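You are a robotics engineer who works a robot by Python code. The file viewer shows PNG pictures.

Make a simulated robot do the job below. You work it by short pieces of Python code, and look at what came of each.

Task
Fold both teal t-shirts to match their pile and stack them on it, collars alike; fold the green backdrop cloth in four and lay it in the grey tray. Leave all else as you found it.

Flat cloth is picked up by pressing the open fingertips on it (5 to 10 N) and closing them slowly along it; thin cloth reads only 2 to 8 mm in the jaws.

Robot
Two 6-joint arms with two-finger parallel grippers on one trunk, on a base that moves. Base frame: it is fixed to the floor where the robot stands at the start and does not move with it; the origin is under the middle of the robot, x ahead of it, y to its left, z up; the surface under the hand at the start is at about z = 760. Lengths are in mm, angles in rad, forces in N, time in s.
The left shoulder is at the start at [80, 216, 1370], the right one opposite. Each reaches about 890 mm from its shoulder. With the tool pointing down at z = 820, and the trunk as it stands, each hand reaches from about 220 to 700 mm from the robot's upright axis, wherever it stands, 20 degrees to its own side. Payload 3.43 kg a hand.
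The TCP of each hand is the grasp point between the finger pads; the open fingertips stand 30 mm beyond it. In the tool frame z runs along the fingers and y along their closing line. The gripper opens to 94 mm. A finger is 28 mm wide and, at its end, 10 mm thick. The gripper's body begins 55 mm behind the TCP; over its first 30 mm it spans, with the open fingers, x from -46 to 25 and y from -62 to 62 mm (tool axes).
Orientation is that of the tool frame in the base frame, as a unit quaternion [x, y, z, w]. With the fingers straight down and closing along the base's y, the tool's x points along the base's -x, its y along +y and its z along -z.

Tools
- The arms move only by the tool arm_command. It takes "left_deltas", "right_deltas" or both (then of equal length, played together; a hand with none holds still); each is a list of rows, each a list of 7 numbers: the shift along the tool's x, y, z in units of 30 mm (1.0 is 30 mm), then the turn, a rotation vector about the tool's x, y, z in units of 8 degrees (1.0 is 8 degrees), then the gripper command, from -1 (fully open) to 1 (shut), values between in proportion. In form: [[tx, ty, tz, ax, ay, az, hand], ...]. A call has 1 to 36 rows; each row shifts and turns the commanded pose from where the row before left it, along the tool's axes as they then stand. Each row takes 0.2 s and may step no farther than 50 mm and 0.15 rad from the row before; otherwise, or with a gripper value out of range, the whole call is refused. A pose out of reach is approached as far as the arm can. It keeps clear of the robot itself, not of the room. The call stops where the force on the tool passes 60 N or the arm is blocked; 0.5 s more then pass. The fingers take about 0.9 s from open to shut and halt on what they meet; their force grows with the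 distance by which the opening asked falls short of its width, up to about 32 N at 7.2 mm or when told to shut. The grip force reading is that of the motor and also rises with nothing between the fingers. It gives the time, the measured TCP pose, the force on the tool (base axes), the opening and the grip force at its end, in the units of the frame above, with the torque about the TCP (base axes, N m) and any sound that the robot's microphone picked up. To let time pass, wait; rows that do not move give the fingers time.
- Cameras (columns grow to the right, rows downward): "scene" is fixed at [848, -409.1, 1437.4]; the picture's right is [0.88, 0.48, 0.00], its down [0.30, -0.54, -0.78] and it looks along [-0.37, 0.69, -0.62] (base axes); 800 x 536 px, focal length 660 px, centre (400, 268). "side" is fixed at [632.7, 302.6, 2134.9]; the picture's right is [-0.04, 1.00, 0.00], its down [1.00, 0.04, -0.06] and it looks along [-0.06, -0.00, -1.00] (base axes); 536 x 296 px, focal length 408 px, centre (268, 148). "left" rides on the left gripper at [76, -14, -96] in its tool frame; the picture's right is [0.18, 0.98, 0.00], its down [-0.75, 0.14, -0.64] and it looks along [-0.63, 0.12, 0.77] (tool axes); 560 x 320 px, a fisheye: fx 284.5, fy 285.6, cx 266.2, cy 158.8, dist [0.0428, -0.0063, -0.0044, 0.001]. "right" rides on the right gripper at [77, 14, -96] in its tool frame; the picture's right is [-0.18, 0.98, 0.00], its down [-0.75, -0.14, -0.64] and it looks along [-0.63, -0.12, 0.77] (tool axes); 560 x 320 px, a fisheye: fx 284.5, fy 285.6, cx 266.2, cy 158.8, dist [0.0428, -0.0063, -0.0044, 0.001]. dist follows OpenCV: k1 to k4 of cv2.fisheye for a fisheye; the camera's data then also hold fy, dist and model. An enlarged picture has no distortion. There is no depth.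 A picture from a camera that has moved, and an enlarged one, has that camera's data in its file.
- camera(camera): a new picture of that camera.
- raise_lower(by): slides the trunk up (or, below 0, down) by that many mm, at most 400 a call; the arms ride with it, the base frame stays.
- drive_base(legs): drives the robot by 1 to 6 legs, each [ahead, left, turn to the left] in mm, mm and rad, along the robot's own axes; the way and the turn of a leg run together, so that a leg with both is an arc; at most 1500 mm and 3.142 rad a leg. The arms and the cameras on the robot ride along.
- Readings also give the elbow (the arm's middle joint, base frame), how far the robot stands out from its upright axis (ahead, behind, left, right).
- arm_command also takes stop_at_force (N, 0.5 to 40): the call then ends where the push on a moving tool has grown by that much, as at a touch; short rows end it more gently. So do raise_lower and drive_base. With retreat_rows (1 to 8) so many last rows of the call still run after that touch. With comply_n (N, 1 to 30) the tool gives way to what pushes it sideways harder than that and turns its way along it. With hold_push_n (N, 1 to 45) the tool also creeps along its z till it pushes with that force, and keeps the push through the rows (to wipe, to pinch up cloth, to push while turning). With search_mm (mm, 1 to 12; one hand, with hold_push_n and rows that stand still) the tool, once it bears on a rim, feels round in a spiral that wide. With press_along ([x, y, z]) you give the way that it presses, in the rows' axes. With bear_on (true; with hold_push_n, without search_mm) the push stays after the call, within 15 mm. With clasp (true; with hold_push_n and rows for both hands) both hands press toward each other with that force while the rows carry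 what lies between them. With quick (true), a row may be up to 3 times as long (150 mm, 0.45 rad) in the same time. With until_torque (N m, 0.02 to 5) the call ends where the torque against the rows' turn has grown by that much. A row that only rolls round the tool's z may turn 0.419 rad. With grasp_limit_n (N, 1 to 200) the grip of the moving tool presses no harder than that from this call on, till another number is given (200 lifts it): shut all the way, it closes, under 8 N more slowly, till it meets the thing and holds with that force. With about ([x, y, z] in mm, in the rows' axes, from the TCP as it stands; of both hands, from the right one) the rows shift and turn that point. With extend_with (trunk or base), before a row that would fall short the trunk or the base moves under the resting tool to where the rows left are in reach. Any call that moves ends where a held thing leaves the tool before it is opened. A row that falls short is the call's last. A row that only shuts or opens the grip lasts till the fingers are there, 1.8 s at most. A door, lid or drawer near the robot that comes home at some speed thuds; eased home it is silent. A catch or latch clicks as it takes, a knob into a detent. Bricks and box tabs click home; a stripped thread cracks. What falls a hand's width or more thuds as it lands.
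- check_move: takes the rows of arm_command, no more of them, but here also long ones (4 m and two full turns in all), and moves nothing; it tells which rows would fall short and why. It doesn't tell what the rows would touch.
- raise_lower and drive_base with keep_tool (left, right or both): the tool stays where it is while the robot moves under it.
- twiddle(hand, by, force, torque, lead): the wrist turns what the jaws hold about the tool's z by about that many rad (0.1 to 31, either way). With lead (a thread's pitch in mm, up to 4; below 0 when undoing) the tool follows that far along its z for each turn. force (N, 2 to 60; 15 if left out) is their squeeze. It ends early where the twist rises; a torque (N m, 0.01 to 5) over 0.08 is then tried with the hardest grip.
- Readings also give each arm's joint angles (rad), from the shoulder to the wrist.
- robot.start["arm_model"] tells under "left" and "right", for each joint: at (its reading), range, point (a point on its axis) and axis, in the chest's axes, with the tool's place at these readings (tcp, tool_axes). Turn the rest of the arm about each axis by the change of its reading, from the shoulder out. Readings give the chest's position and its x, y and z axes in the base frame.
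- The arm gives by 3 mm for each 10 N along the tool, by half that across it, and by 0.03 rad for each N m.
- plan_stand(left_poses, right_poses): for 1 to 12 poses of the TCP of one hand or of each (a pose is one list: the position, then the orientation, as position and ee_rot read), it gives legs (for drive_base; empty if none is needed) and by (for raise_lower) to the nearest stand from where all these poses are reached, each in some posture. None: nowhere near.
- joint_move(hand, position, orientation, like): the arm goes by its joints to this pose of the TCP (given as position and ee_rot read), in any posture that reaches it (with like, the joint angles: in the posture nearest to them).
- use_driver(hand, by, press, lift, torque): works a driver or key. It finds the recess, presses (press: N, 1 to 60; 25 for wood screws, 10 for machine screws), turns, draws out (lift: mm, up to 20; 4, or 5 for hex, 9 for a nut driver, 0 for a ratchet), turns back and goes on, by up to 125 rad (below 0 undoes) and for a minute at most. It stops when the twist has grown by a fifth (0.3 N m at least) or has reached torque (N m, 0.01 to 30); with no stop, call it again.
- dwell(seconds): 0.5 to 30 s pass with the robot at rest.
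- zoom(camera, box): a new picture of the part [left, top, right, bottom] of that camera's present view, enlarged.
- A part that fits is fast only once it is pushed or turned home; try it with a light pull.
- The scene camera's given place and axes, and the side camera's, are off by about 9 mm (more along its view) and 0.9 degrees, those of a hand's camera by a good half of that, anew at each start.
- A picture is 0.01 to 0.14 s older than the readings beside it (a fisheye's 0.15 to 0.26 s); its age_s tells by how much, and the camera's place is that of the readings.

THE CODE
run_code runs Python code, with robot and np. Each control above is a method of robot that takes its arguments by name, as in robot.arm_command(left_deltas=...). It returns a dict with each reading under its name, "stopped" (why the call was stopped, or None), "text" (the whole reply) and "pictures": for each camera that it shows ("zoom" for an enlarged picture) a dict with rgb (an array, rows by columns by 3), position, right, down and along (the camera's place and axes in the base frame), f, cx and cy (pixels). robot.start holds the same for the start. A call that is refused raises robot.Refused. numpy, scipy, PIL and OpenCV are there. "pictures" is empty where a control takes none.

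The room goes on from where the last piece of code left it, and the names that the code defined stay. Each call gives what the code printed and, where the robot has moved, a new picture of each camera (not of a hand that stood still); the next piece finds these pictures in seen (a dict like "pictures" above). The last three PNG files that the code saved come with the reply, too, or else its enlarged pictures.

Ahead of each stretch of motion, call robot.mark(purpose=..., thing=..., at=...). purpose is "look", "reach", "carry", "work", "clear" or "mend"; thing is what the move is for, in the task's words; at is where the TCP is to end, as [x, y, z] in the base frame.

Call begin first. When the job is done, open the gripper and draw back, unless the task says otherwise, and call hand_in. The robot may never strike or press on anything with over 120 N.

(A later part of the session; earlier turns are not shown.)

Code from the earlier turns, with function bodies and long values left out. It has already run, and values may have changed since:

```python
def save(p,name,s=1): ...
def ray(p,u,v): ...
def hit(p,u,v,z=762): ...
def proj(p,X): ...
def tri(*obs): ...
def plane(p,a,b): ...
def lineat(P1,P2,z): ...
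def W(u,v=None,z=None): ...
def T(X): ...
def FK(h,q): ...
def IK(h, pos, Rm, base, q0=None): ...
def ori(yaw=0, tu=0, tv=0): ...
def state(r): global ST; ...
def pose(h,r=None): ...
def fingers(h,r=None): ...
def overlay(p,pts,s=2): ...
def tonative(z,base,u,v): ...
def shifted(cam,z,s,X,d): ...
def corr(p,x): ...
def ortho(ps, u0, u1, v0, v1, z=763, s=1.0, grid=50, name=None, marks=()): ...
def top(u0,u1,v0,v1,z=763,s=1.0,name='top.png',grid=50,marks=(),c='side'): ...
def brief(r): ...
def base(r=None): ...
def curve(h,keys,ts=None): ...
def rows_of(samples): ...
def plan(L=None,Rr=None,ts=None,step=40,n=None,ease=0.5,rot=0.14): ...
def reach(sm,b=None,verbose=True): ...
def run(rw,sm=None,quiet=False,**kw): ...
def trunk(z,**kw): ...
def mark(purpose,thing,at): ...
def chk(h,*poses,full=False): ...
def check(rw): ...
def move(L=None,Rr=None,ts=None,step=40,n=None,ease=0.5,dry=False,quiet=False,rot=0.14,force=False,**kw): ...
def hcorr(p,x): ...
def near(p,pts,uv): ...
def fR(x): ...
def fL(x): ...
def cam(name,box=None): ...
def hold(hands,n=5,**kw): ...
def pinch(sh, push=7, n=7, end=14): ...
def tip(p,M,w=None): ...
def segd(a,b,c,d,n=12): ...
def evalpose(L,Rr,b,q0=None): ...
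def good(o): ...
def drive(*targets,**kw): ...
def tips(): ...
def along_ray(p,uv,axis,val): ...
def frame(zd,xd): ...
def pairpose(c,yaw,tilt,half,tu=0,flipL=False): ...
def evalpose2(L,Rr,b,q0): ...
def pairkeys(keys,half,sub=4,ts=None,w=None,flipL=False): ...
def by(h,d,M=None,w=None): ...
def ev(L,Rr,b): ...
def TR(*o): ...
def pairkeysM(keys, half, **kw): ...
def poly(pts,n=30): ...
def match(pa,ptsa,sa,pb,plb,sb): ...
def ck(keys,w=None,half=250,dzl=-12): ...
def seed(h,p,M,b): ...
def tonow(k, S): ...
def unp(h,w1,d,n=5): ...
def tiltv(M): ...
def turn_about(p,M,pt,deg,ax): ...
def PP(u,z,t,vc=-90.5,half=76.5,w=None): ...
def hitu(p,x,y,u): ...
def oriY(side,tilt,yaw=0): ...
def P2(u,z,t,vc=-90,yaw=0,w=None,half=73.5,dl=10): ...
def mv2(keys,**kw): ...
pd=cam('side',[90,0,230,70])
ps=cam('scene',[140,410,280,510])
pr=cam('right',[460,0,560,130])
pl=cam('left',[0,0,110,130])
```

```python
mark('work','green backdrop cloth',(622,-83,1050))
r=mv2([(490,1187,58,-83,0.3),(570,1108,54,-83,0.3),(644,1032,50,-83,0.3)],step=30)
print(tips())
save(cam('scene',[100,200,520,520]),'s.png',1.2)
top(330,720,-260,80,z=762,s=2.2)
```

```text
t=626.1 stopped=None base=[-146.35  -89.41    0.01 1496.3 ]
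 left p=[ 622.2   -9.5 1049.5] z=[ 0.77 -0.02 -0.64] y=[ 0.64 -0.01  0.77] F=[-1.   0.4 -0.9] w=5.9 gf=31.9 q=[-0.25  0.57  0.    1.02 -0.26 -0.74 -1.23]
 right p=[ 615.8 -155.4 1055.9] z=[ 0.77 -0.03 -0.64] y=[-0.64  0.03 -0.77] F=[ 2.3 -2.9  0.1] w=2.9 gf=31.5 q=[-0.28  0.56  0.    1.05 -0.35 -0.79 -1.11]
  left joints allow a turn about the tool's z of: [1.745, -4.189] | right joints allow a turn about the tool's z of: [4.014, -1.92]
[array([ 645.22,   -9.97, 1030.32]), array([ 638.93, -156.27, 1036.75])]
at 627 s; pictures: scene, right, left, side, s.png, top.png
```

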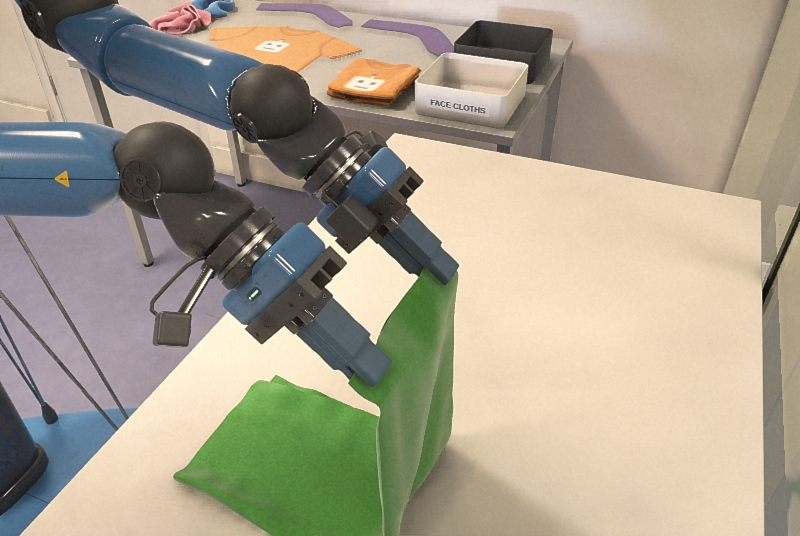

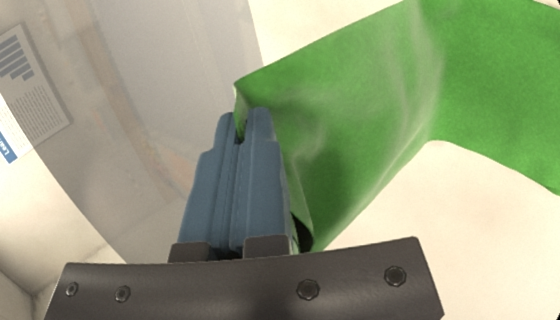

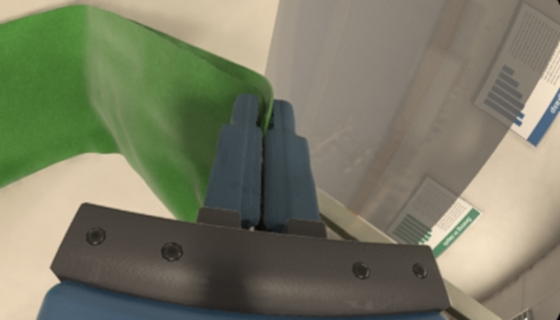

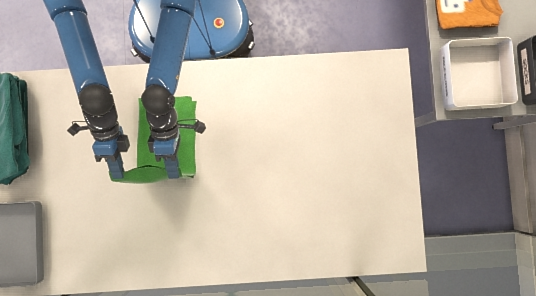

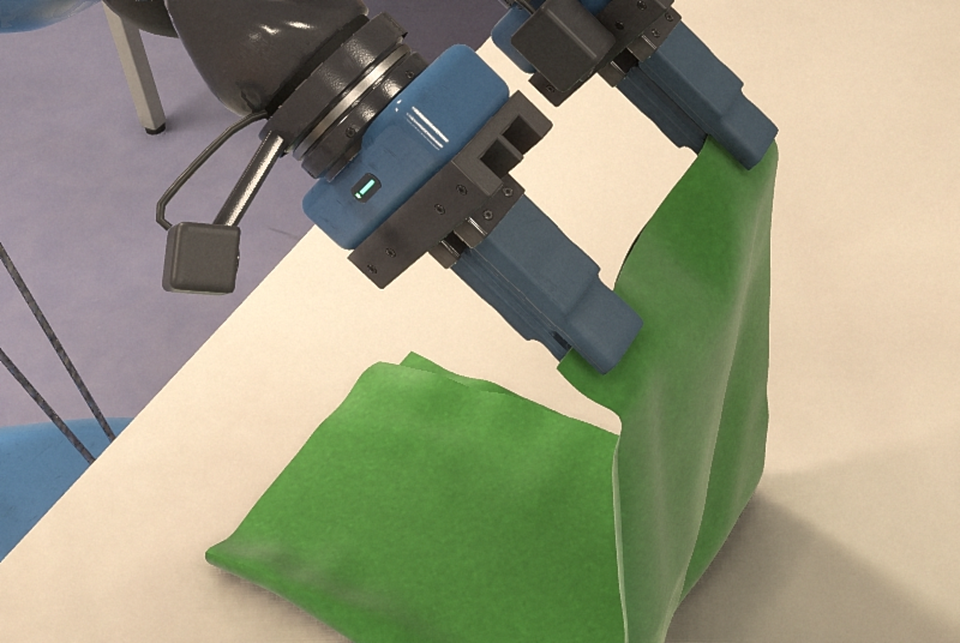

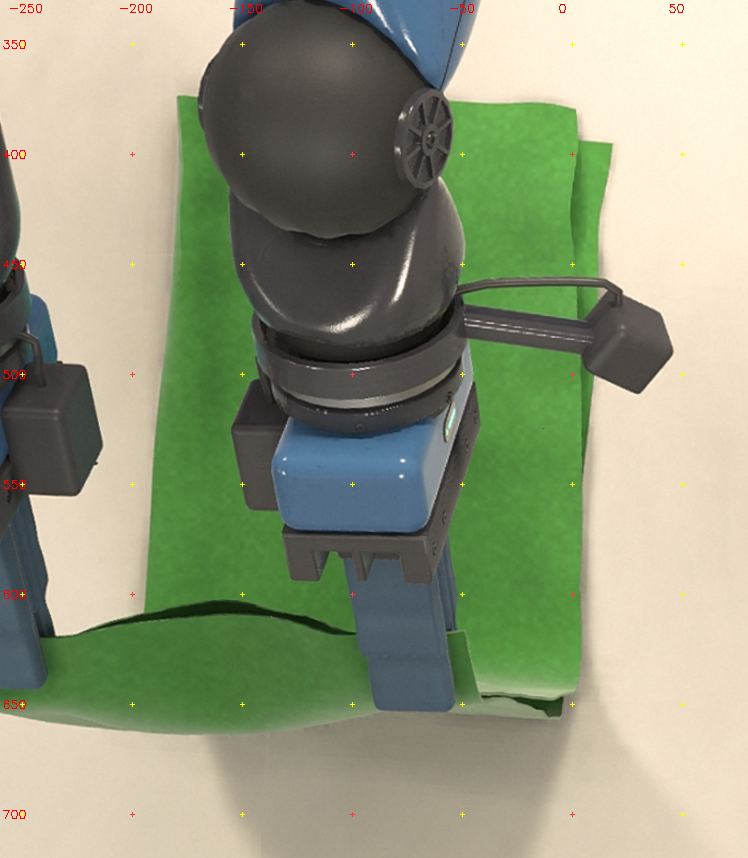

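```python
mark('work','green backdrop cloth',(378,-86,803))
r=mv2([dict(u=562,z=990,t=50,vc=-85,yaw=0,half=74),dict(u=490,z=925,t=50,vc=-86,yaw=0,half=74.5),dict(u=432,z=850,t=51,vc=-86,yaw=0,half=74.5),dict(u=402,z=786,t=52,vc=-86,yaw=0,half=74.5)],step=30,ease=0.7)
print(tips())
save(cam('scene',[100,280,520,536]),'s.png',1.2)
top(330,720,-260,80,z=766,s=2.2)
```

```text
t=631.2 stopped=None base=[-146.35  -89.41    0.01 1496.3 ]
 left p=[381.5 -11.7 802.2] z=[ 0.79 -0.02 -0.62] y=[ 0.62 -0.02  0.79] F=[-1.9 -0.5 -0.2] w=5.9 gf=32.4 q=[-0.45  0.1   0.    0.86 -1.26 -0.34 -0.06]
 right p=[ 374.4 -159.7  808.3] z=[ 0.78 -0.03 -0.62] y=[-0.62  0.03 -0.78] F=[ 3.2 -3.4 -0.9] w=2.9 gf=32.1 q=[-0.49  0.09  0.    0.92 -1.2  -0.44 -0.05]
  left joints allow a turn about the tool's z of: [2.967, -2.967] | right joints allow a turn about the tool's z of: [2.967, -2.967]
[array([405.05, -12.36, 783.64]), array([ 397.89, -160.65,  789.7 ])]
at 631 s; pictures: scene, right, left, side, s.png, top.png
```

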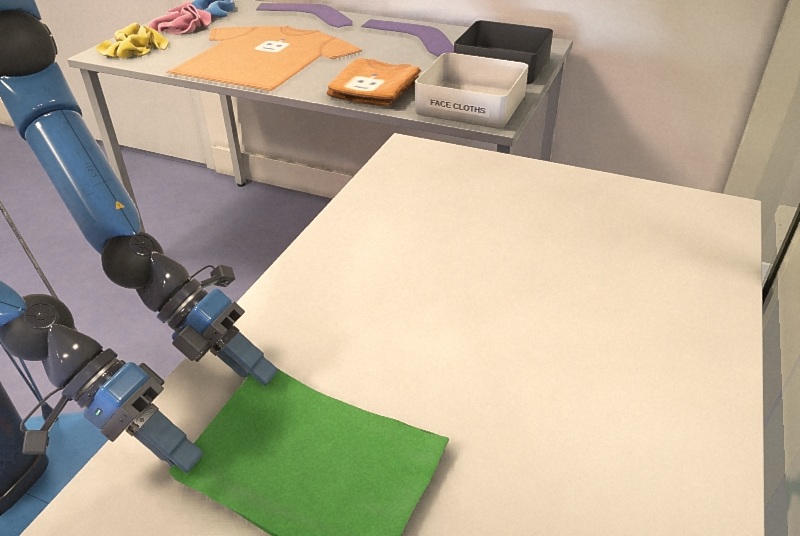

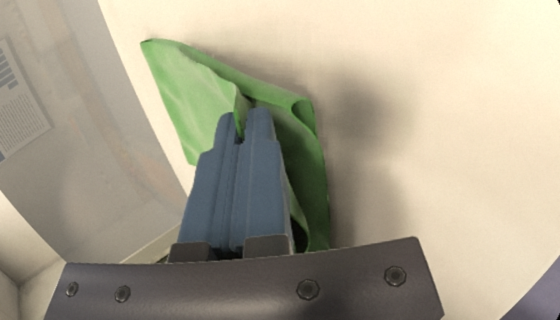

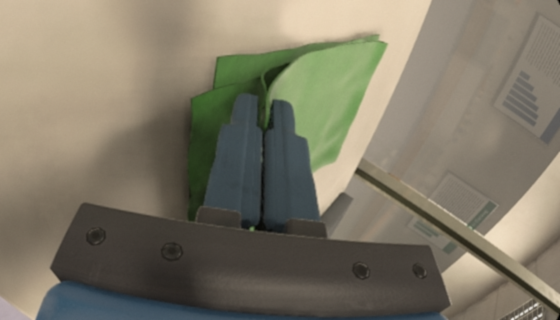

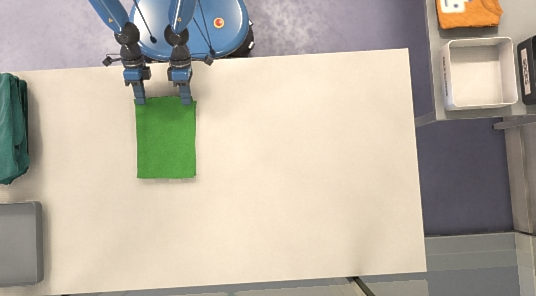

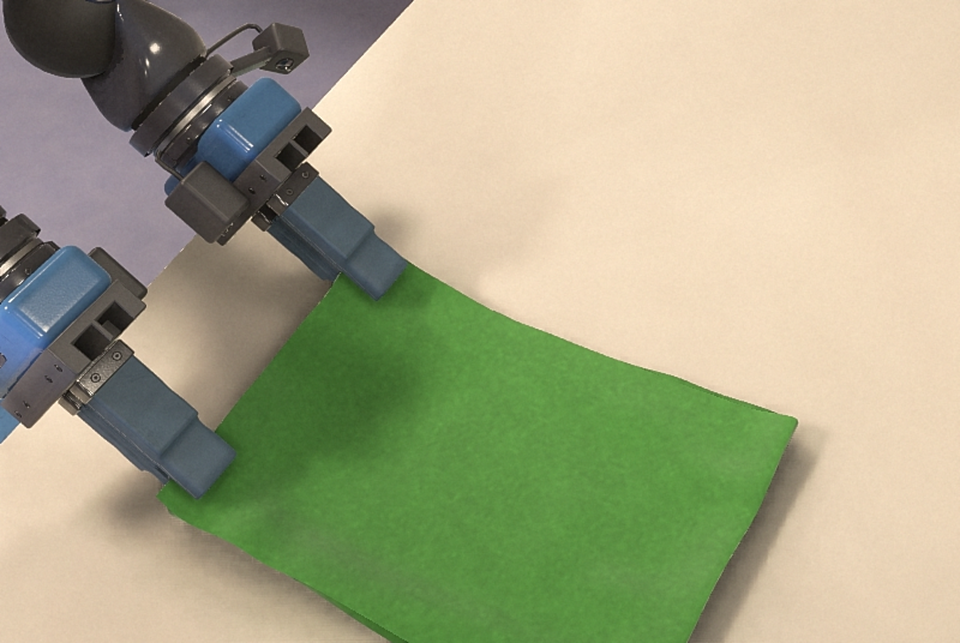

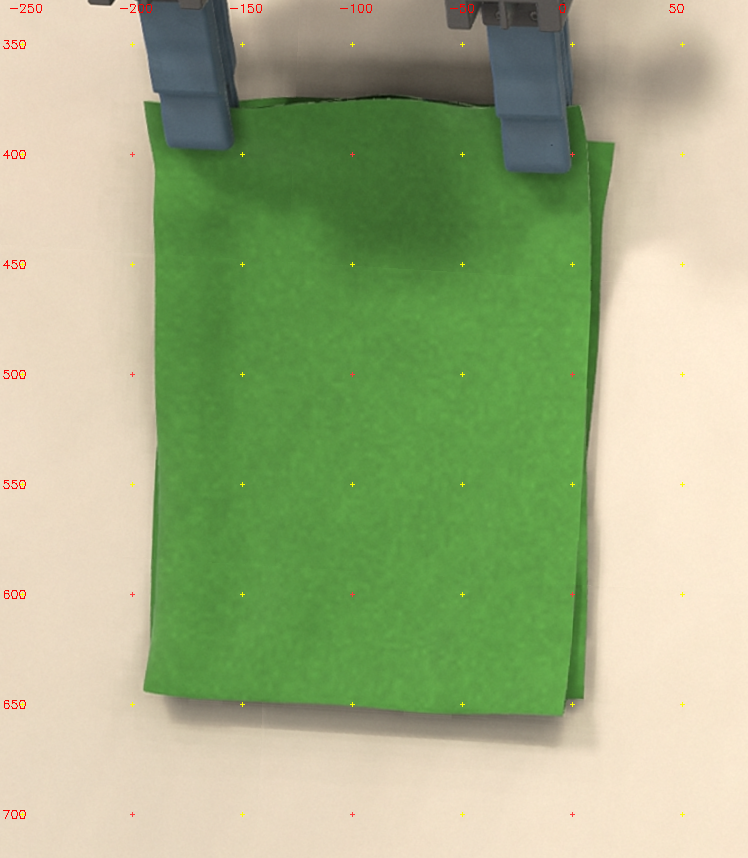

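```python
def Q(u,z,t,vc,half=105,w=None): return PP(u,z,t,vc=vc,half=half,w=w)
res=[]
for ub in (-100,-146,-190):
  for vb in (-90,-170,-240):
    for cz in (1280,1340,1400):
        bb=np.array([ub,vb,0,cz]); vc=vb+20
        a1=ev(tip((514,-55,763),ori(-90)),None,bb); a2=ev(tip((291,vc,763),ori(0)),None,bb)
        g=ev(*Q(250,762,60,vc),bb); g0=ev(*Q(205,764,60,vc),bb)
        print(ub,vb,cz,a1[0],a1[1]['left'][:3],a2[0],a2[1]['left'][:3],g[0],g[1]['left'][:3],g0[0],g0[1]['left'][:3],g0[1]['right'][:3])
```

```text
-100 -90 1280 True (0, 138, 298) True (0, 87, 284) False (0, 57, 273) False (0, 33, 238) (0, 42, 220)
-100 -90 1340 True (0, 142, 298) True (0, 96, 283) False (0, 57, 273) False (0, 33, 237) (0, 41, 219)
-100 -90 1400 False (7, 169, 298) True (0, 100, 283) False (0, 57, 273) False (0, 33, 237) (0, 32, 219)
-100 -170 1280 True (0, 138, 298) True (0, 87, 284) False (0, 57, 273) False (0, 33, 238) (0, 42, 220)
-100 -170 1340 True (0, 142, 298) True (0, 96, 283) False (0, 57, 273) False (0, 33, 237) (0, 41, 219)
-100 -170 1400 True (0, 169, 298) True (0, 100, 283) False (0, 57, 273) False (0, 33, 237) (0, 32, 219)
-100 -240 1280 True (0, 138, 298) True (0, 87, 284) False (0, 57, 273) False (0, 33, 238) (0, 42, 220)
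-100 -240 1340 True (0, 142, 298) True (0, 96, 283) False (0, 57, 273) False (0, 33, 237) (0, 41, 219)
-100 -240 1400 True (0, 169, 298) True (0, 100, 283) False (0, 57, 273) False (0, 33, 237) (0, 32, 219)
-146 -90 1280 True (0, 138, 298) True (0, 100, 287) False (0, 81, 281) False (0, 59, 273) (0, 54, 259)
-146 -90 1340 False (10, 142, 298) True (0, 110, 286) False (0, 82, 281) False (0, 59, 273) (0, 56, 259)
-146 -90 1400 False (35, 169, 298) True (0, 121, 287) False (0, 80, 281) False (0, 59, 273) (0, 50, 260)
-146 -170 1280 True (0, 138, 298) True (0, 100, 287) False (0, 81, 281) False (0, 59, 273) (0, 54, 259)
-146 -170 1340 True (0, 142, 298) True (0, 110, 286) False (0, 82, 281) False (0, 59, 273) (0, 56, 259)
-146 -170 1400 False (22, 169, 298) True (0, 121, 287) False (0, 80, 281) False (0, 59, 273) (0, 50, 260)
-146 -240 1280 True (0, 138, 298) True (0, 100, 287) False (0, 81, 281) False (0, 59, 273) (0, 54, 259)
-146 -240 1340 True (0, 142, 298) True (0, 110, 286) False (0, 82, 281) False (0, 59, 273) (0, 56, 259)
-146 -240 1400 False (17, 169, 298) True (0, 121, 287) False (0, 80, 281) False (0, 59, 273) (0, 50, 260)
-190 -90 1280 False (18, 138, 298) True (0, 124, 290) True (0, 93, 277) False (0, 82, 281) (0, 72, 277)
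-190 -90 1340 False (38, 142, 298) True (0, 134, 290) True (0, 88, 277) False (0, 81, 281) (0, 69, 277)
-190 -90 1400 False (62, 169, 298) True (0, 150, 290) True (0, 90, 277) False (0, 80, 281) (0, 67, 278)
-190 -170 1280 False (6, 138, 298) True (0, 124, 290) True (0, 93, 277) False (0, 82, 281) (0, 72, 277)
-190 -170 1340 False (26, 142, 298) True (0, 134, 290) True (0, 88, 277) False (0, 81, 281) (0, 69, 277)
-190 -170 1400 False (51, 169, 298) True (0, 150, 290) True (0, 90, 277) False (0, 80, 281) (0, 67, 278)
-190 -240 1280 True (1, 138, 298) True (0, 124, 290) True (0, 93, 277) False (0, 82, 281) (0, 72, 277)
-190 -240 1340 False (21, 142, 298) True (0, 134, 290) True (0, 88, 277) False (0, 81, 281) (0, 69, 277)
-190 -240 1400 False (46, 169, 298) True (0, 150, 290) True (0, 90, 277) False (0, 80, 281) (0, 67, 278)
at 631 s; pictures: none, as the robot has not moved
```

```python
mark('clear','green backdrop cloth',(325,-86,845))
tl,tr=tips(); Ml=pose('left')[1]; Mr=pose('right')[1]
r=move(L=[tip(tl+[0,0,0],Ml,16)],Rr=[tip(tr+[0,0,-4],Mr,16)],n=1,quiet=True)
r=move(L=[tip(tl+[-22,0,3],Ml,17),tip(tl+[-42,0,12],Ml,20),tip(tl+[-52,0,45],Ml,30)],Rr=[tip(tr+[-22,0,-1],Mr,17),tip(tr+[-42,-3,8],Mr,20),tip(tr+[-60,-25,42],Mr,30)],n=7,ease=0.6)
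print(tips())
top(330,720,-260,80,z=766,s=2.2)
save(cam('scene',[100,280,520,536]),'s.png',1.2)
```

```text
t=634.9 stopped=None base=[-146.35  -89.41    0.01 1496.3 ]
 left p=[328.5 -11.4 846.9] z=[ 0.79 -0.03 -0.62] y=[ 0.62 -0.01  0.79] F=[-1.8 -0.3 -0.8] w=31.0 gf=0.0 q=[-0.53 -0.13  0.    1.3  -0.9  -0.5  -0.41]
 right p=[ 314.2 -184.1  850. ] z=[ 0.79 -0.03 -0.62] y=[-0.62  0.02 -0.79] F=[ 4.5 -4.7 -0.1] w=29.8 gf=0.0 q=[-0.52 -0.18  0.    1.36 -0.93 -0.56 -0.35]
  left joints allow a turn about the tool's z of: [2.618, -3.316] | right joints allow a turn about the tool's z of: [3.316, -2.618]
[array([352.02, -12.18, 828.34]), array([ 337.74, -185.1 ,  831.44])]
at 635 s; pictures: scene, right, left, side, top.png, s.png
```

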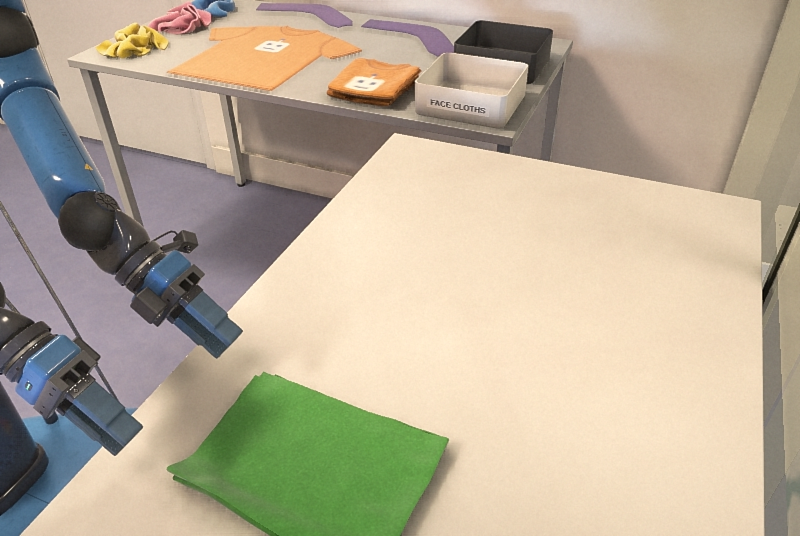

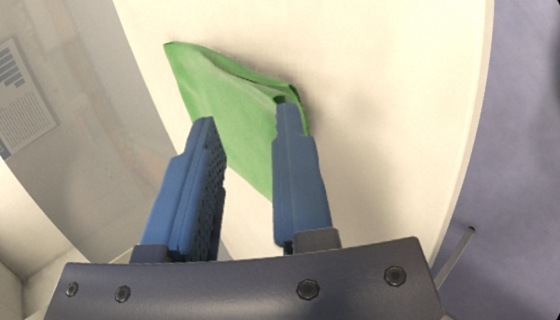

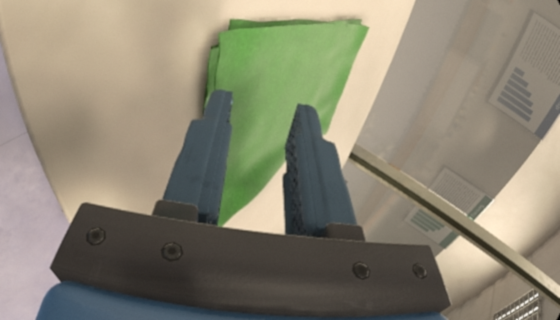

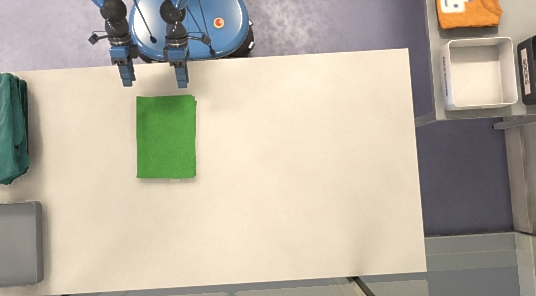

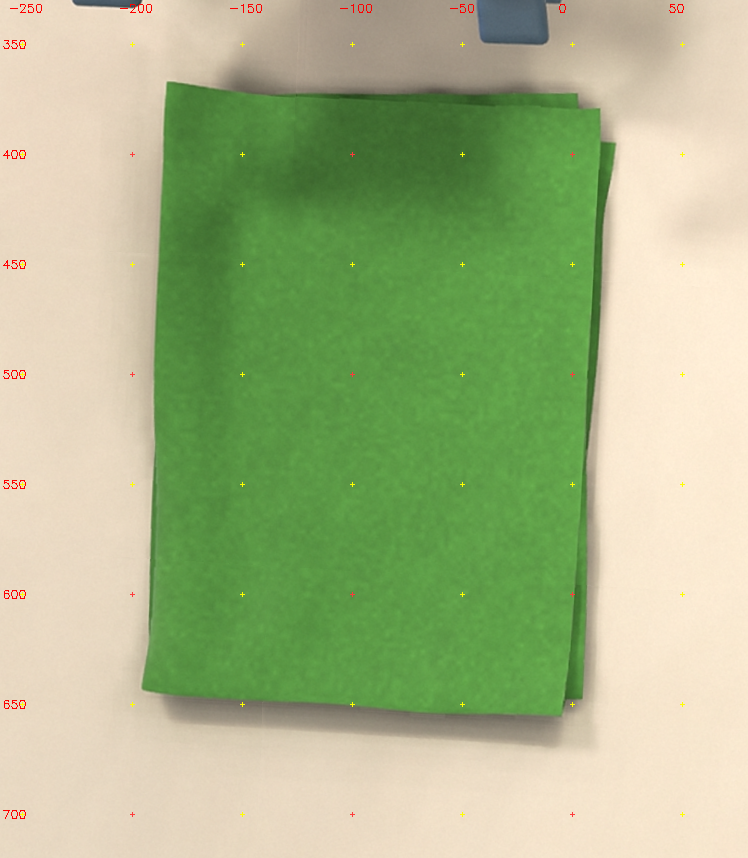

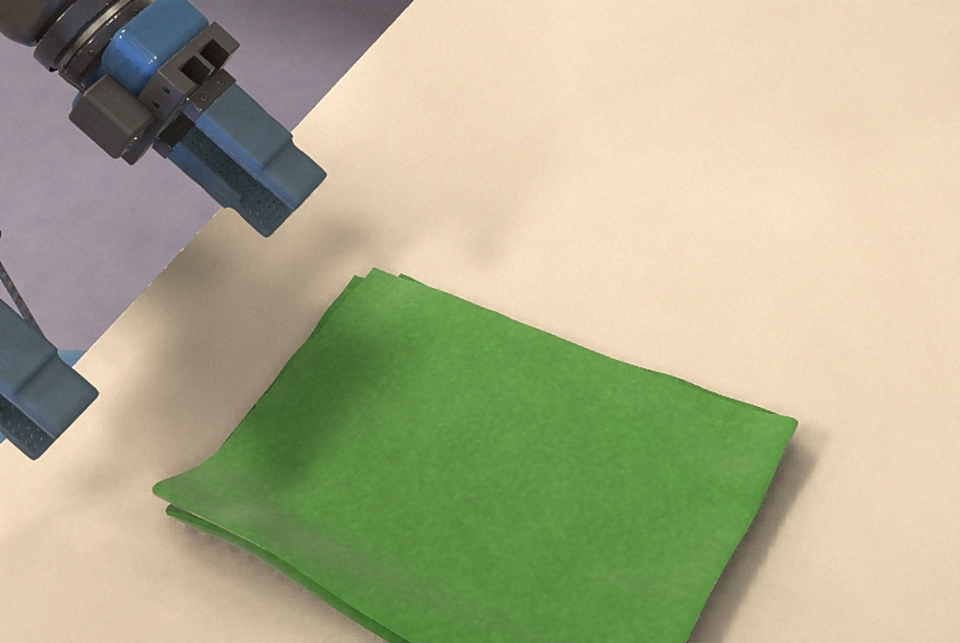

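```python
mark('reach','green backdrop cloth',(514,-52,795))
r=trunk(1275,keep_tool='both')
print(tips())
Lk=[tip((430,-30,835),ori(-92,26),70),tip((500,-48,812),ori(-92.3,3),88),tip((514,-52,785),ori(-92.3),88)]
Rk=[tip((335,-235,840),oriY('right',54),36),tip((325,-280,842),oriY('right',56),44),tip((322,-290,842),oriY('right',56),44)]
r=move(L=Lk,Rr=Rk,ts=[1,2,2.5],step=36)
print(tips())
```

```text
t=638.7 stopped=None base=[-146.35  -89.41    0.01 1274.6 ]
 left p=[328.7 -11.2 847.4] z=[ 0.79 -0.03 -0.62] y=[ 0.62 -0.01  0.79] F=[-1.4 -0.1 -0.7] w=31.0 gf=0.0 q=[-0.53 -0.23  0.    2.11 -0.44 -1.08 -1.03]
 right p=[ 313.9 -184.3  850.7] z=[ 0.79 -0.03 -0.62] y=[-0.62  0.02 -0.79] F=[ 3.1 -3.8 -1.4] w=29.8 gf=0.0 q=[-0.52 -0.28  0.    2.16 -0.49 -1.11 -0.96]
[array([352.26, -11.97, 828.87]), array([ 337.43, -185.27,  832.14])]
t=641.4 stopped=None base=[-146.35  -89.41    0.01 1274.7 ]
 left p=[514.4 -51.6 814.3] z=[-0.  0. -1.] y=[ 1.   -0.04 -0.  ] F=[-0.2  0.1 -0.2] w=88.2 gf=0.1 q=[-0.3   0.81  0.    0.77  0.   -1.58 -1.31]
 right p=[ 297.  -289.6  858. ] z=[ 0.83  0.   -0.56] y=[-0.56  0.   -0.83] F=[ 3.8 -2.1 -0.9] w=43.9 gf=0.0 q=[-0.07 -0.46  0.    2.27 -0.08 -0.84 -1.48]
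  left joints allow a turn about the tool's z of: [1.571, -4.189] | right joints allow a turn about the tool's z of: [4.363, -1.396]
[array([514.3 , -51.53, 784.3 ]), array([ 321.86, -289.63,  841.22])]
at 641 s; pictures: scene, right, left, side
```

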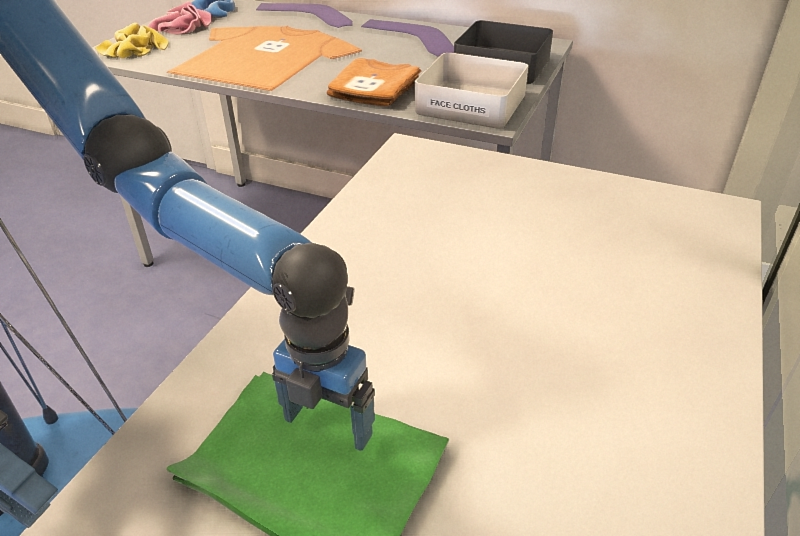

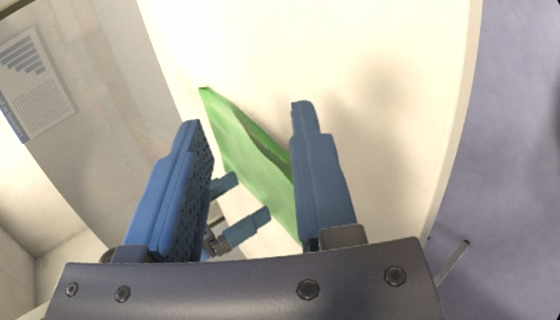

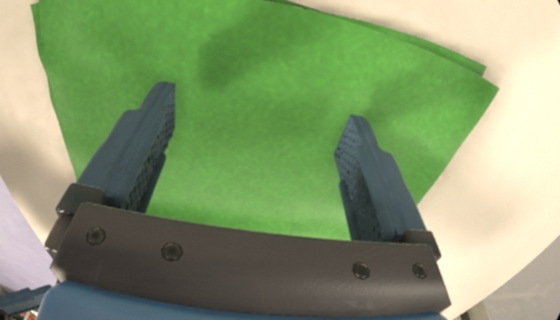

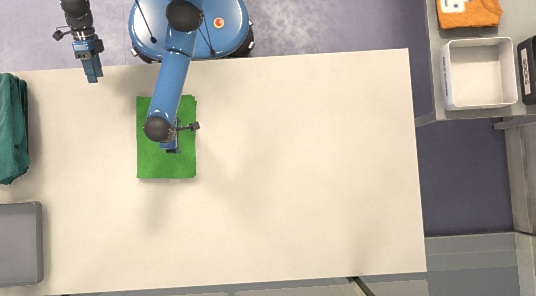

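```python
r=move(L=[tip((514,-52,764),ori(-92.3),88)],n=4,ease=0.8)
print(tips())
save(cam('scene',[230,360,430,494]),'s.png',1)
```

```text
t=642.5 stopped=None base=[-146.35  -89.41    0.01 1274.7 ]
 left p=[513.4 -52.4 794.3] z=[ 0.    0.01 -1.  ] y=[ 1.   -0.04  0.  ] F=[ 0.5 -0.  -0.7] w=88.2 gf=0.2 q=[-0.31  0.82  0.    0.69 -0.01 -1.51 -1.3 ]
 right p=[ 297.1 -289.7  858.1] z=[ 0.83  0.   -0.56] y=[-0.56  0.   -0.83] F=[ 3.7 -2.  -0.8] w=43.9 gf=0.0 q=[-0.07 -0.46  0.    2.27 -0.08 -0.84 -1.48]
  left joints allow a turn about the tool's z of: [1.571, -4.189]
[array([513.53, -52.22, 764.3 ]), array([ 321.96, -289.64,  841.32])]
at 643 s; pictures: scene, left, side, s.png
```

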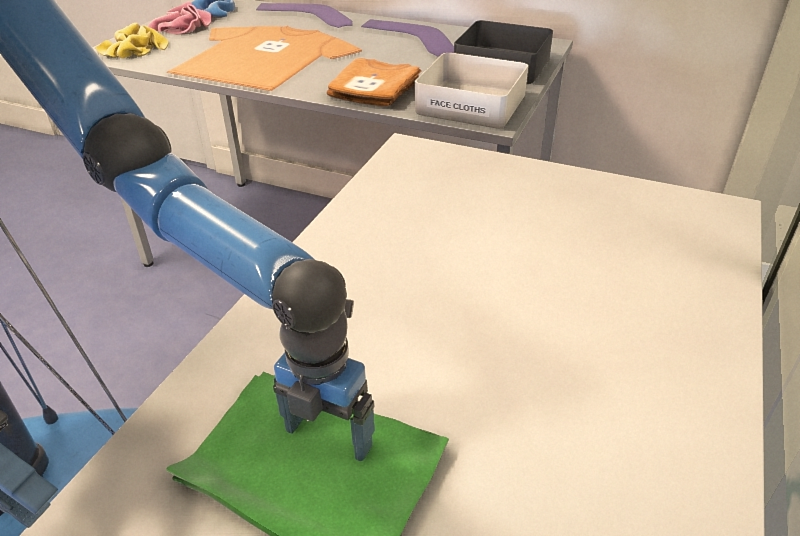

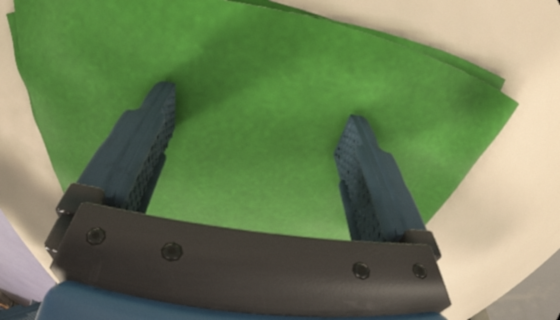

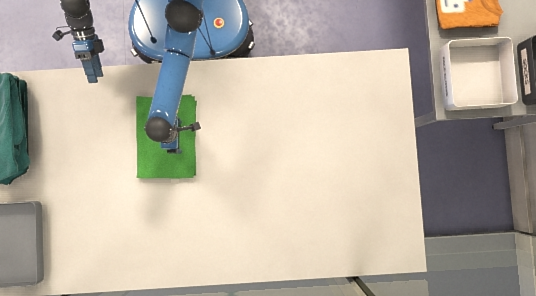

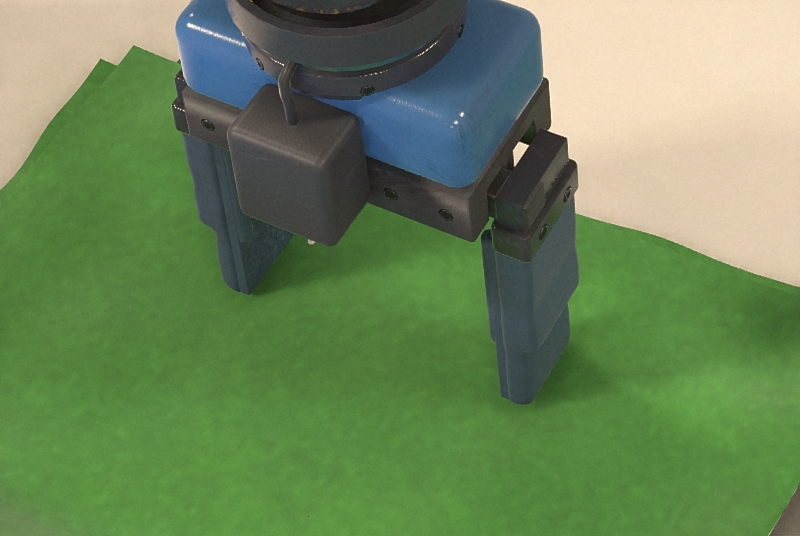

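```python
r=state(robot.arm_command(left_deltas=[[0,0,2/30,0,0,0,1-88/47]])); brief(r); print(tips())
save(cam('scene',[230,360,430,494]),'s.png',1)
```

```text
t=642.9 stopped=None base=[-146.35  -89.41    0.01 1274.8 ]
 left p=[513.7 -52.3 793.8] z=[ 0.    0.01 -1.  ] y=[ 1.   -0.04  0.  ] F=[-0.6 -0.   2.3] w=88.2 gf=0.0 q=[-0.31  0.82  0.    0.68 -0.01 -1.51 -1.3 ]
 right p=[ 296.9 -289.6  858.2] z=[ 0.83  0.   -0.56] y=[-0.56  0.   -0.83] F=[ 3.8 -2.  -0.9] w=43.9 gf=0.1 q=[-0.07 -0.46  0.    2.27 -0.08 -0.84 -1.48]
  left joints allow a turn about the tool's z of: [1.571, -4.189]
[array([513.84, -52.15, 763.8 ]), array([ 321.76, -289.62,  841.42])]
at 643 s; pictures: scene, side, s.png
```

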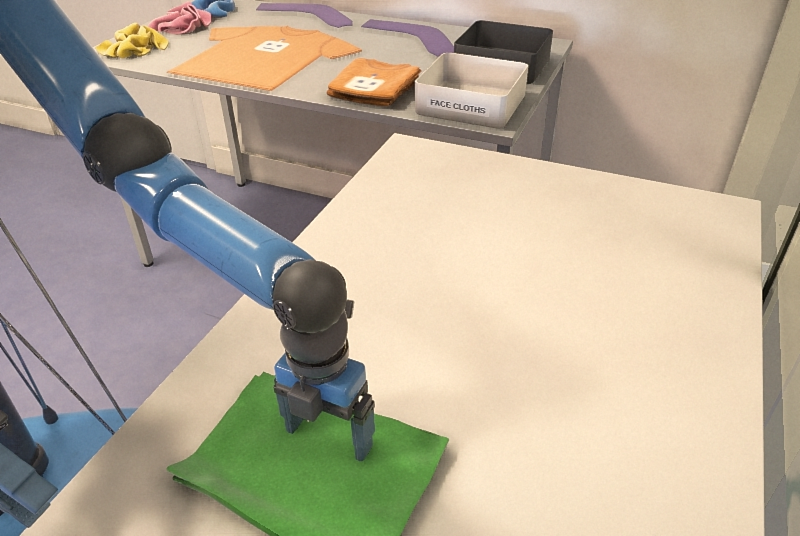

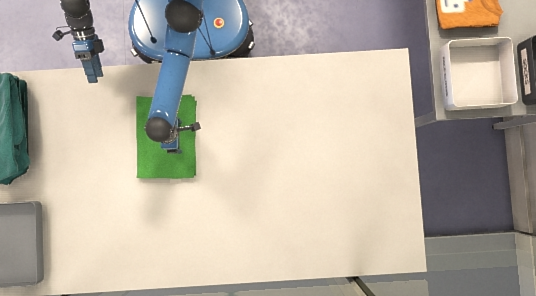

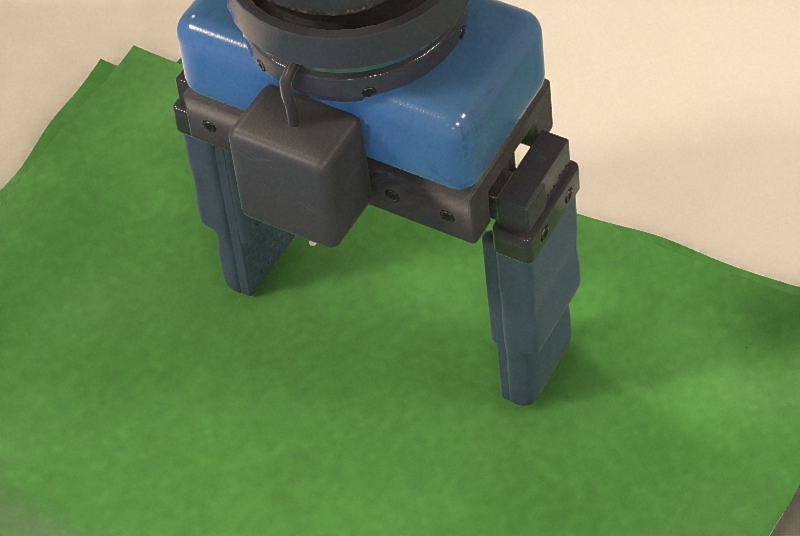

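```python
mark('work','green backdrop cloth',(288,-100,794))
z0=tips()[0][2]
r=move(L=[tip((482,-58,z0),ori(-70),88),tip((445,-68,z0),ori(-47),88)],n=10,ease=0.5)
print(tips())
top(250,720,-300,120,z=766,s=1.8)
save(cam('scene',[100,300,460,536]),'s.png',1.1)
```

```text
t=645.3 stopped=None base=[-146.35  -89.41    0.01 1274.7 ]
 left p=[445.9 -67.8 793.8] z=[ 0.01 -0.01 -1.  ] y=[ 0.73  0.68 -0.  ] F=[ 1.9 -0.5  2.9] w=88.2 gf=0.0 q=[-0.37  0.56  0.    1.15  0.   -1.71 -0.46]
 right p=[ 296.9 -290.5  858.2] z=[ 0.83  0.   -0.56] y=[-0.56  0.   -0.83] F=[ 3.7 -1.7 -1.4] w=43.9 gf=0.1 q=[-0.06 -0.46  0.    2.27 -0.07 -0.84 -1.49]
  left joints allow a turn about the tool's z of: [2.443, -3.316]
[array([446.13, -68.  , 763.8 ]), array([ 321.77, -290.53,  841.42])]
at 645 s; pictures: scene, left, side, top.png, s.png
```

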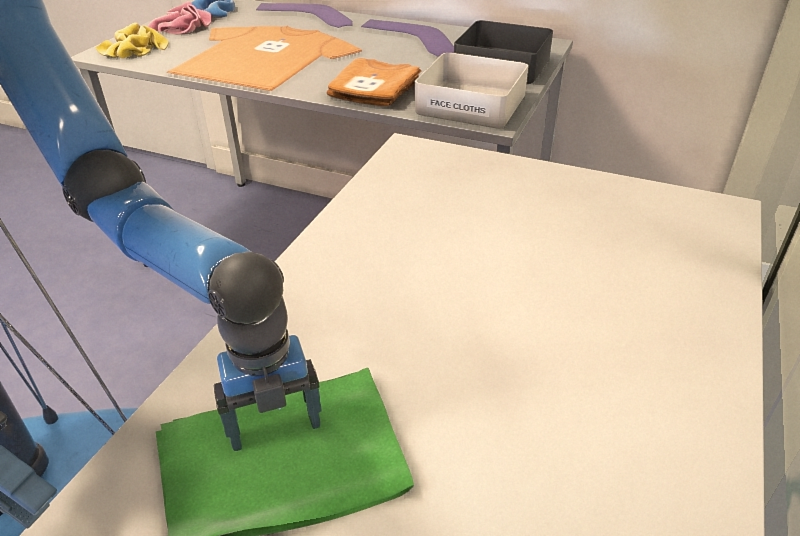

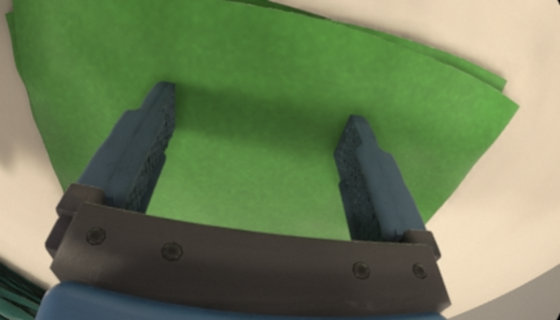

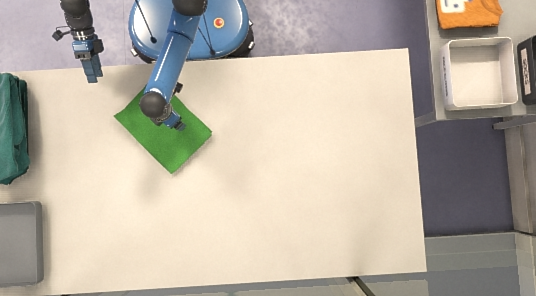

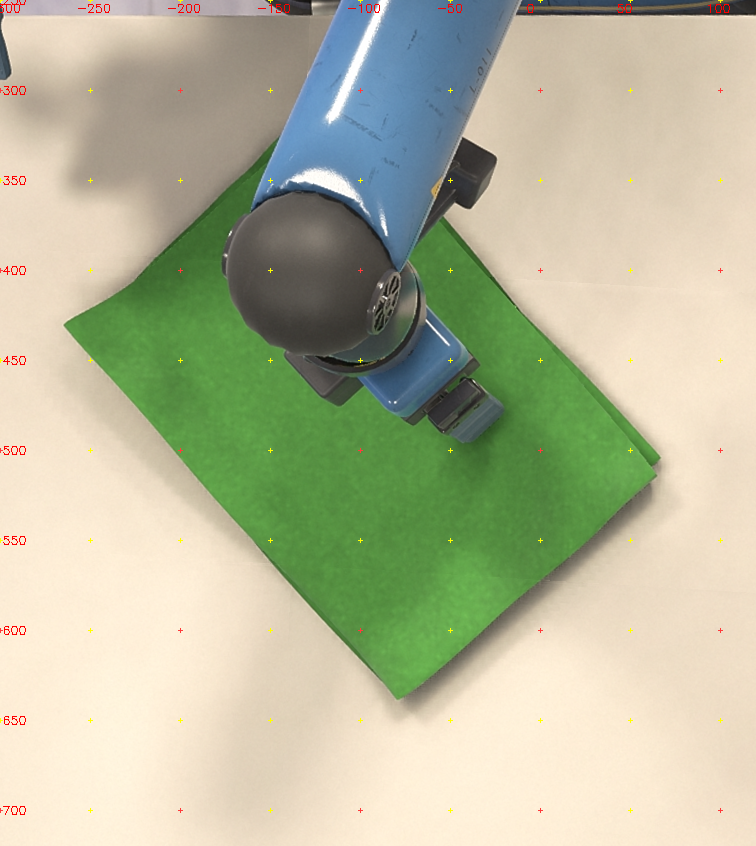

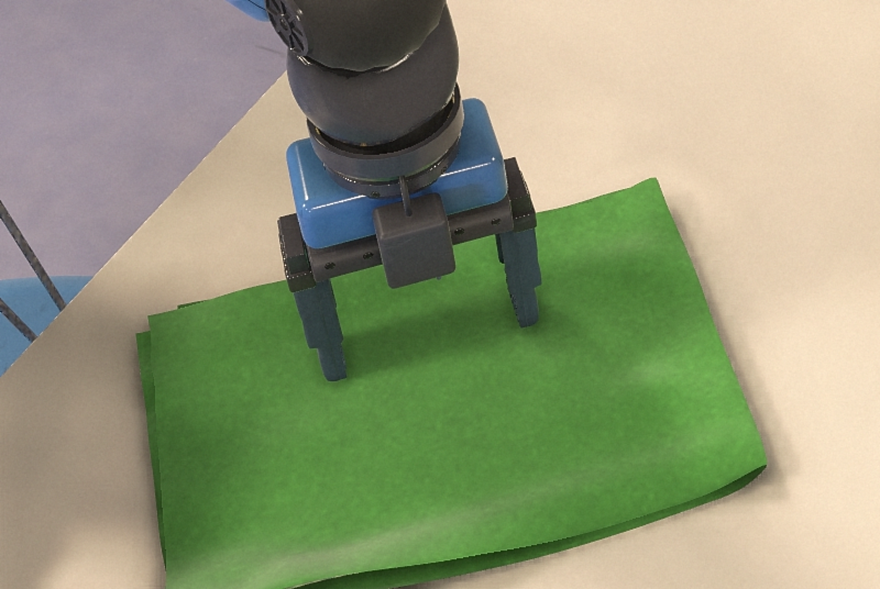

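```python
z0=tips()[0][2]
r=move(L=[tip((400,-80,z0),ori(-25),88),tip((350,-90,z0),ori(-6),88),tip((315,-94,z0),ori(-0.5),88),tip((286,-95,z0),ori(0),88)],n=14,ease=0.6)
print(tips())
top(180,480,-300,120,z=766,s=2)
save(cam('scene',[0,300,360,536]),'s.png',1.1)
```

```text
t=648.5 stopped=None base=[-146.35  -89.41    0.01 1274.7 ]
 left p=[285.3 -95.5 793.9] z=[ 0.  0. -1.] y=[0. 1. 0.] F=[1.4 0.2 2.2] w=88.2 gf=0.1 q=[-0.57  0.19  0.    1.73 -0.   -1.92  0.57]
 right p=[ 297.  -290.6  858.2] z=[ 0.83  0.   -0.56] y=[-0.56  0.   -0.83] F=[ 3.7 -1.7 -1.3] w=43.9 gf=0.0 q=[-0.06 -0.46  0.    2.27 -0.07 -0.84 -1.49]
  left joints allow a turn about the tool's z of: [3.491, -2.443]
[array([285.39, -95.42, 763.9 ]), array([ 321.87, -290.54,  841.42])]
at 649 s; pictures: scene, left, side, top.png, s.png
```

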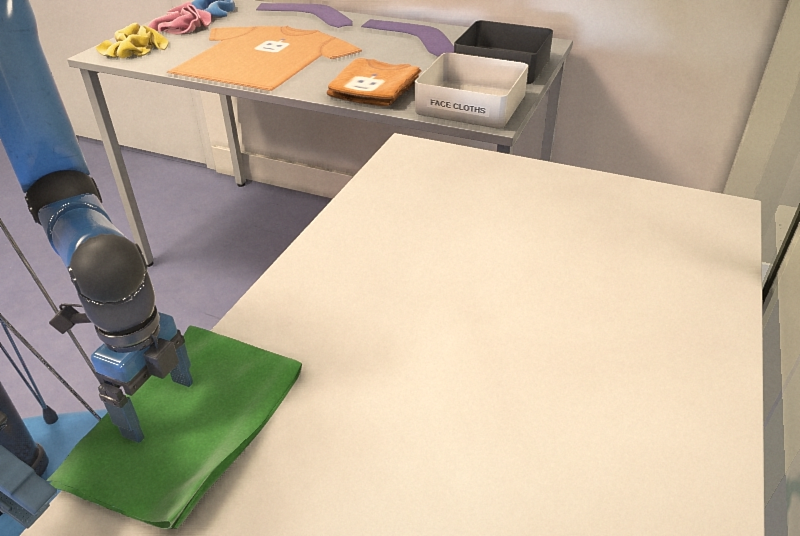

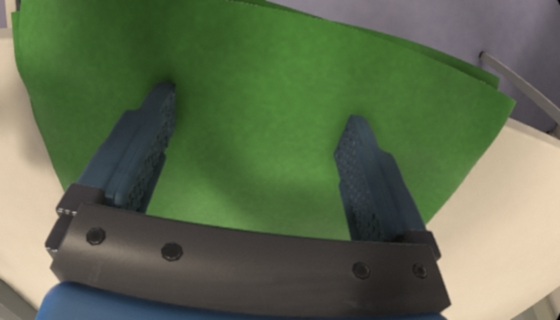

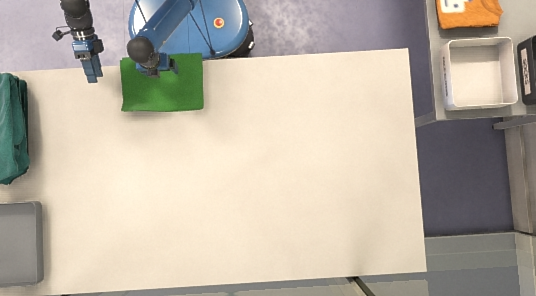

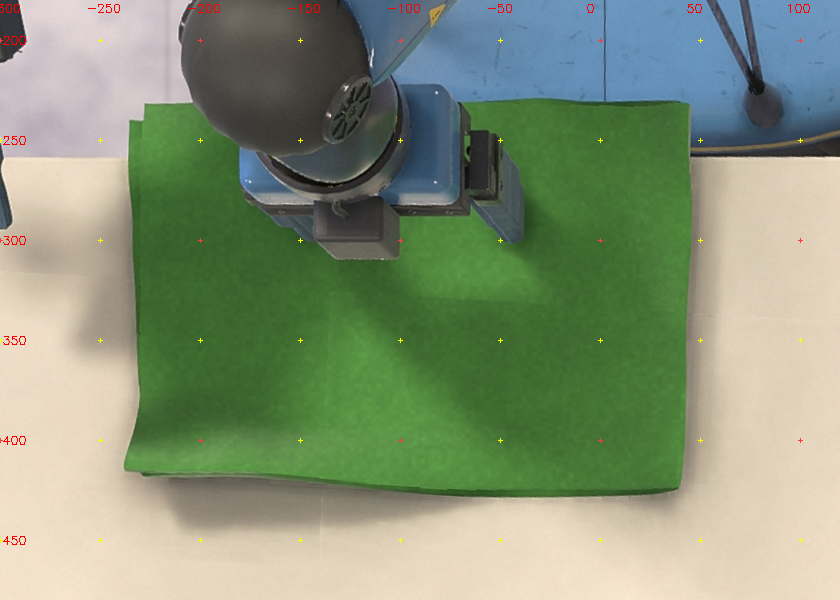

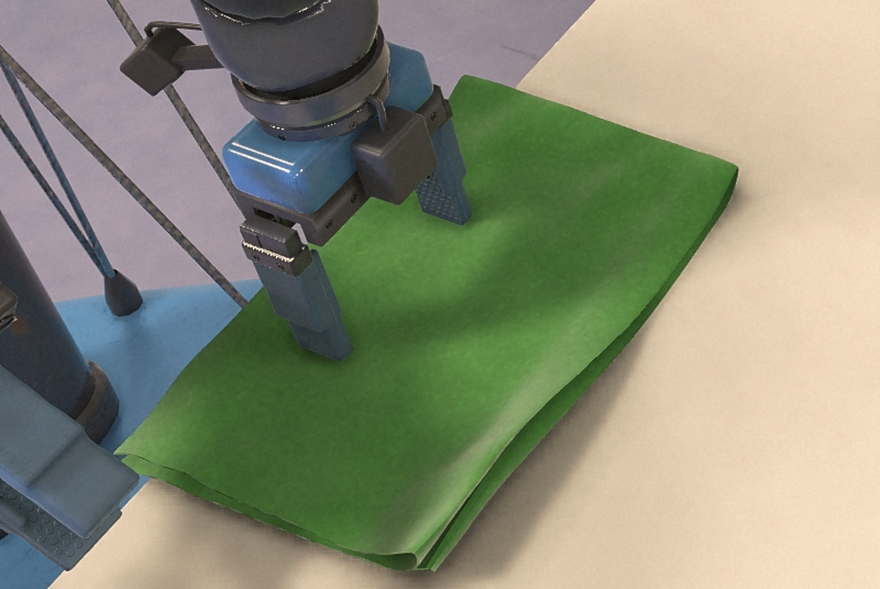

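```python
mark('reach','green backdrop cloth',(225,-93,776))
t0=tips()[0]
r=move(L=[tip(t0+[-4,0,0],ori(0),88),tip(t0+[-4,0,12],ori(0),88)],ts=[1,2],n=2,ease=0,quiet=True)
kl,kr=PP(343,822,62,vc=-93,half=100,w=50)
r=move(L=[tip((290,-80,808),ori(-18,8),80),tip((318,-35,824),ori(-58,34),62),kl],Rr=[tip((326,-275,838),oriY('right',57),46),tip((335,-232,830),oriY('right',60),48),kr],step=36,rot=0.145)
r=drive((-290,-93,0))
print(tips())
top(180,480,-300,120,z=766,s=2)
```

```text
t=653.9 stopped=None base=[-146.35  -89.41    0.01 1274.7 ]
 left p=[317.    6.  836.5] z=[ 0.88  0.   -0.47] y=[ 0.47 -0.    0.88] F=[-2.6 -0.3 -0.7] w=51.1 gf=0.2 q=[-0.55 -0.34  0.    2.06 -0.67 -0.83 -0.8 ]
 right p=[ 316.8 -192.   835.8] z=[ 0.88 -0.01 -0.47] y=[-0.47 -0.   -0.88] F=[ 4.2 -4.  -1.4] w=49.8 gf=0.1 q=[-0.51 -0.36  0.    2.07 -0.66 -0.81 -0.83]
  left joints allow a turn about the tool's z of: [2.094, -3.84] | right joints allow a turn about the tool's z of: [3.84, -2.094]
t=655.9 stopped=None base=[-289.47  -86.69   -0.   1274.7 ]
 left p=[171.8   1.1 836.4] z=[ 0.88 -0.   -0.47] y=[ 0.47 -0.    0.88] F=[-1.8 -0.8 -0.1] w=51.1 gf=0.1 q=[-0.55 -0.34  0.    2.06 -0.67 -0.84 -0.8 ]
 right p=[ 170.8 -197.5  835.6] z=[ 0.88 -0.01 -0.47] y=[-0.47  0.   -0.88] F=[ 4.1 -3.5 -1.9] w=49.8 gf=0.0 q=[-0.51 -0.36  0.    2.07 -0.65 -0.81 -0.83]
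[array([198.3 ,   0.99, 822.28]), array([ 197.32, -197.82,  821.57])]
at 656 s; pictures: scene, right, left, side, top.png
```

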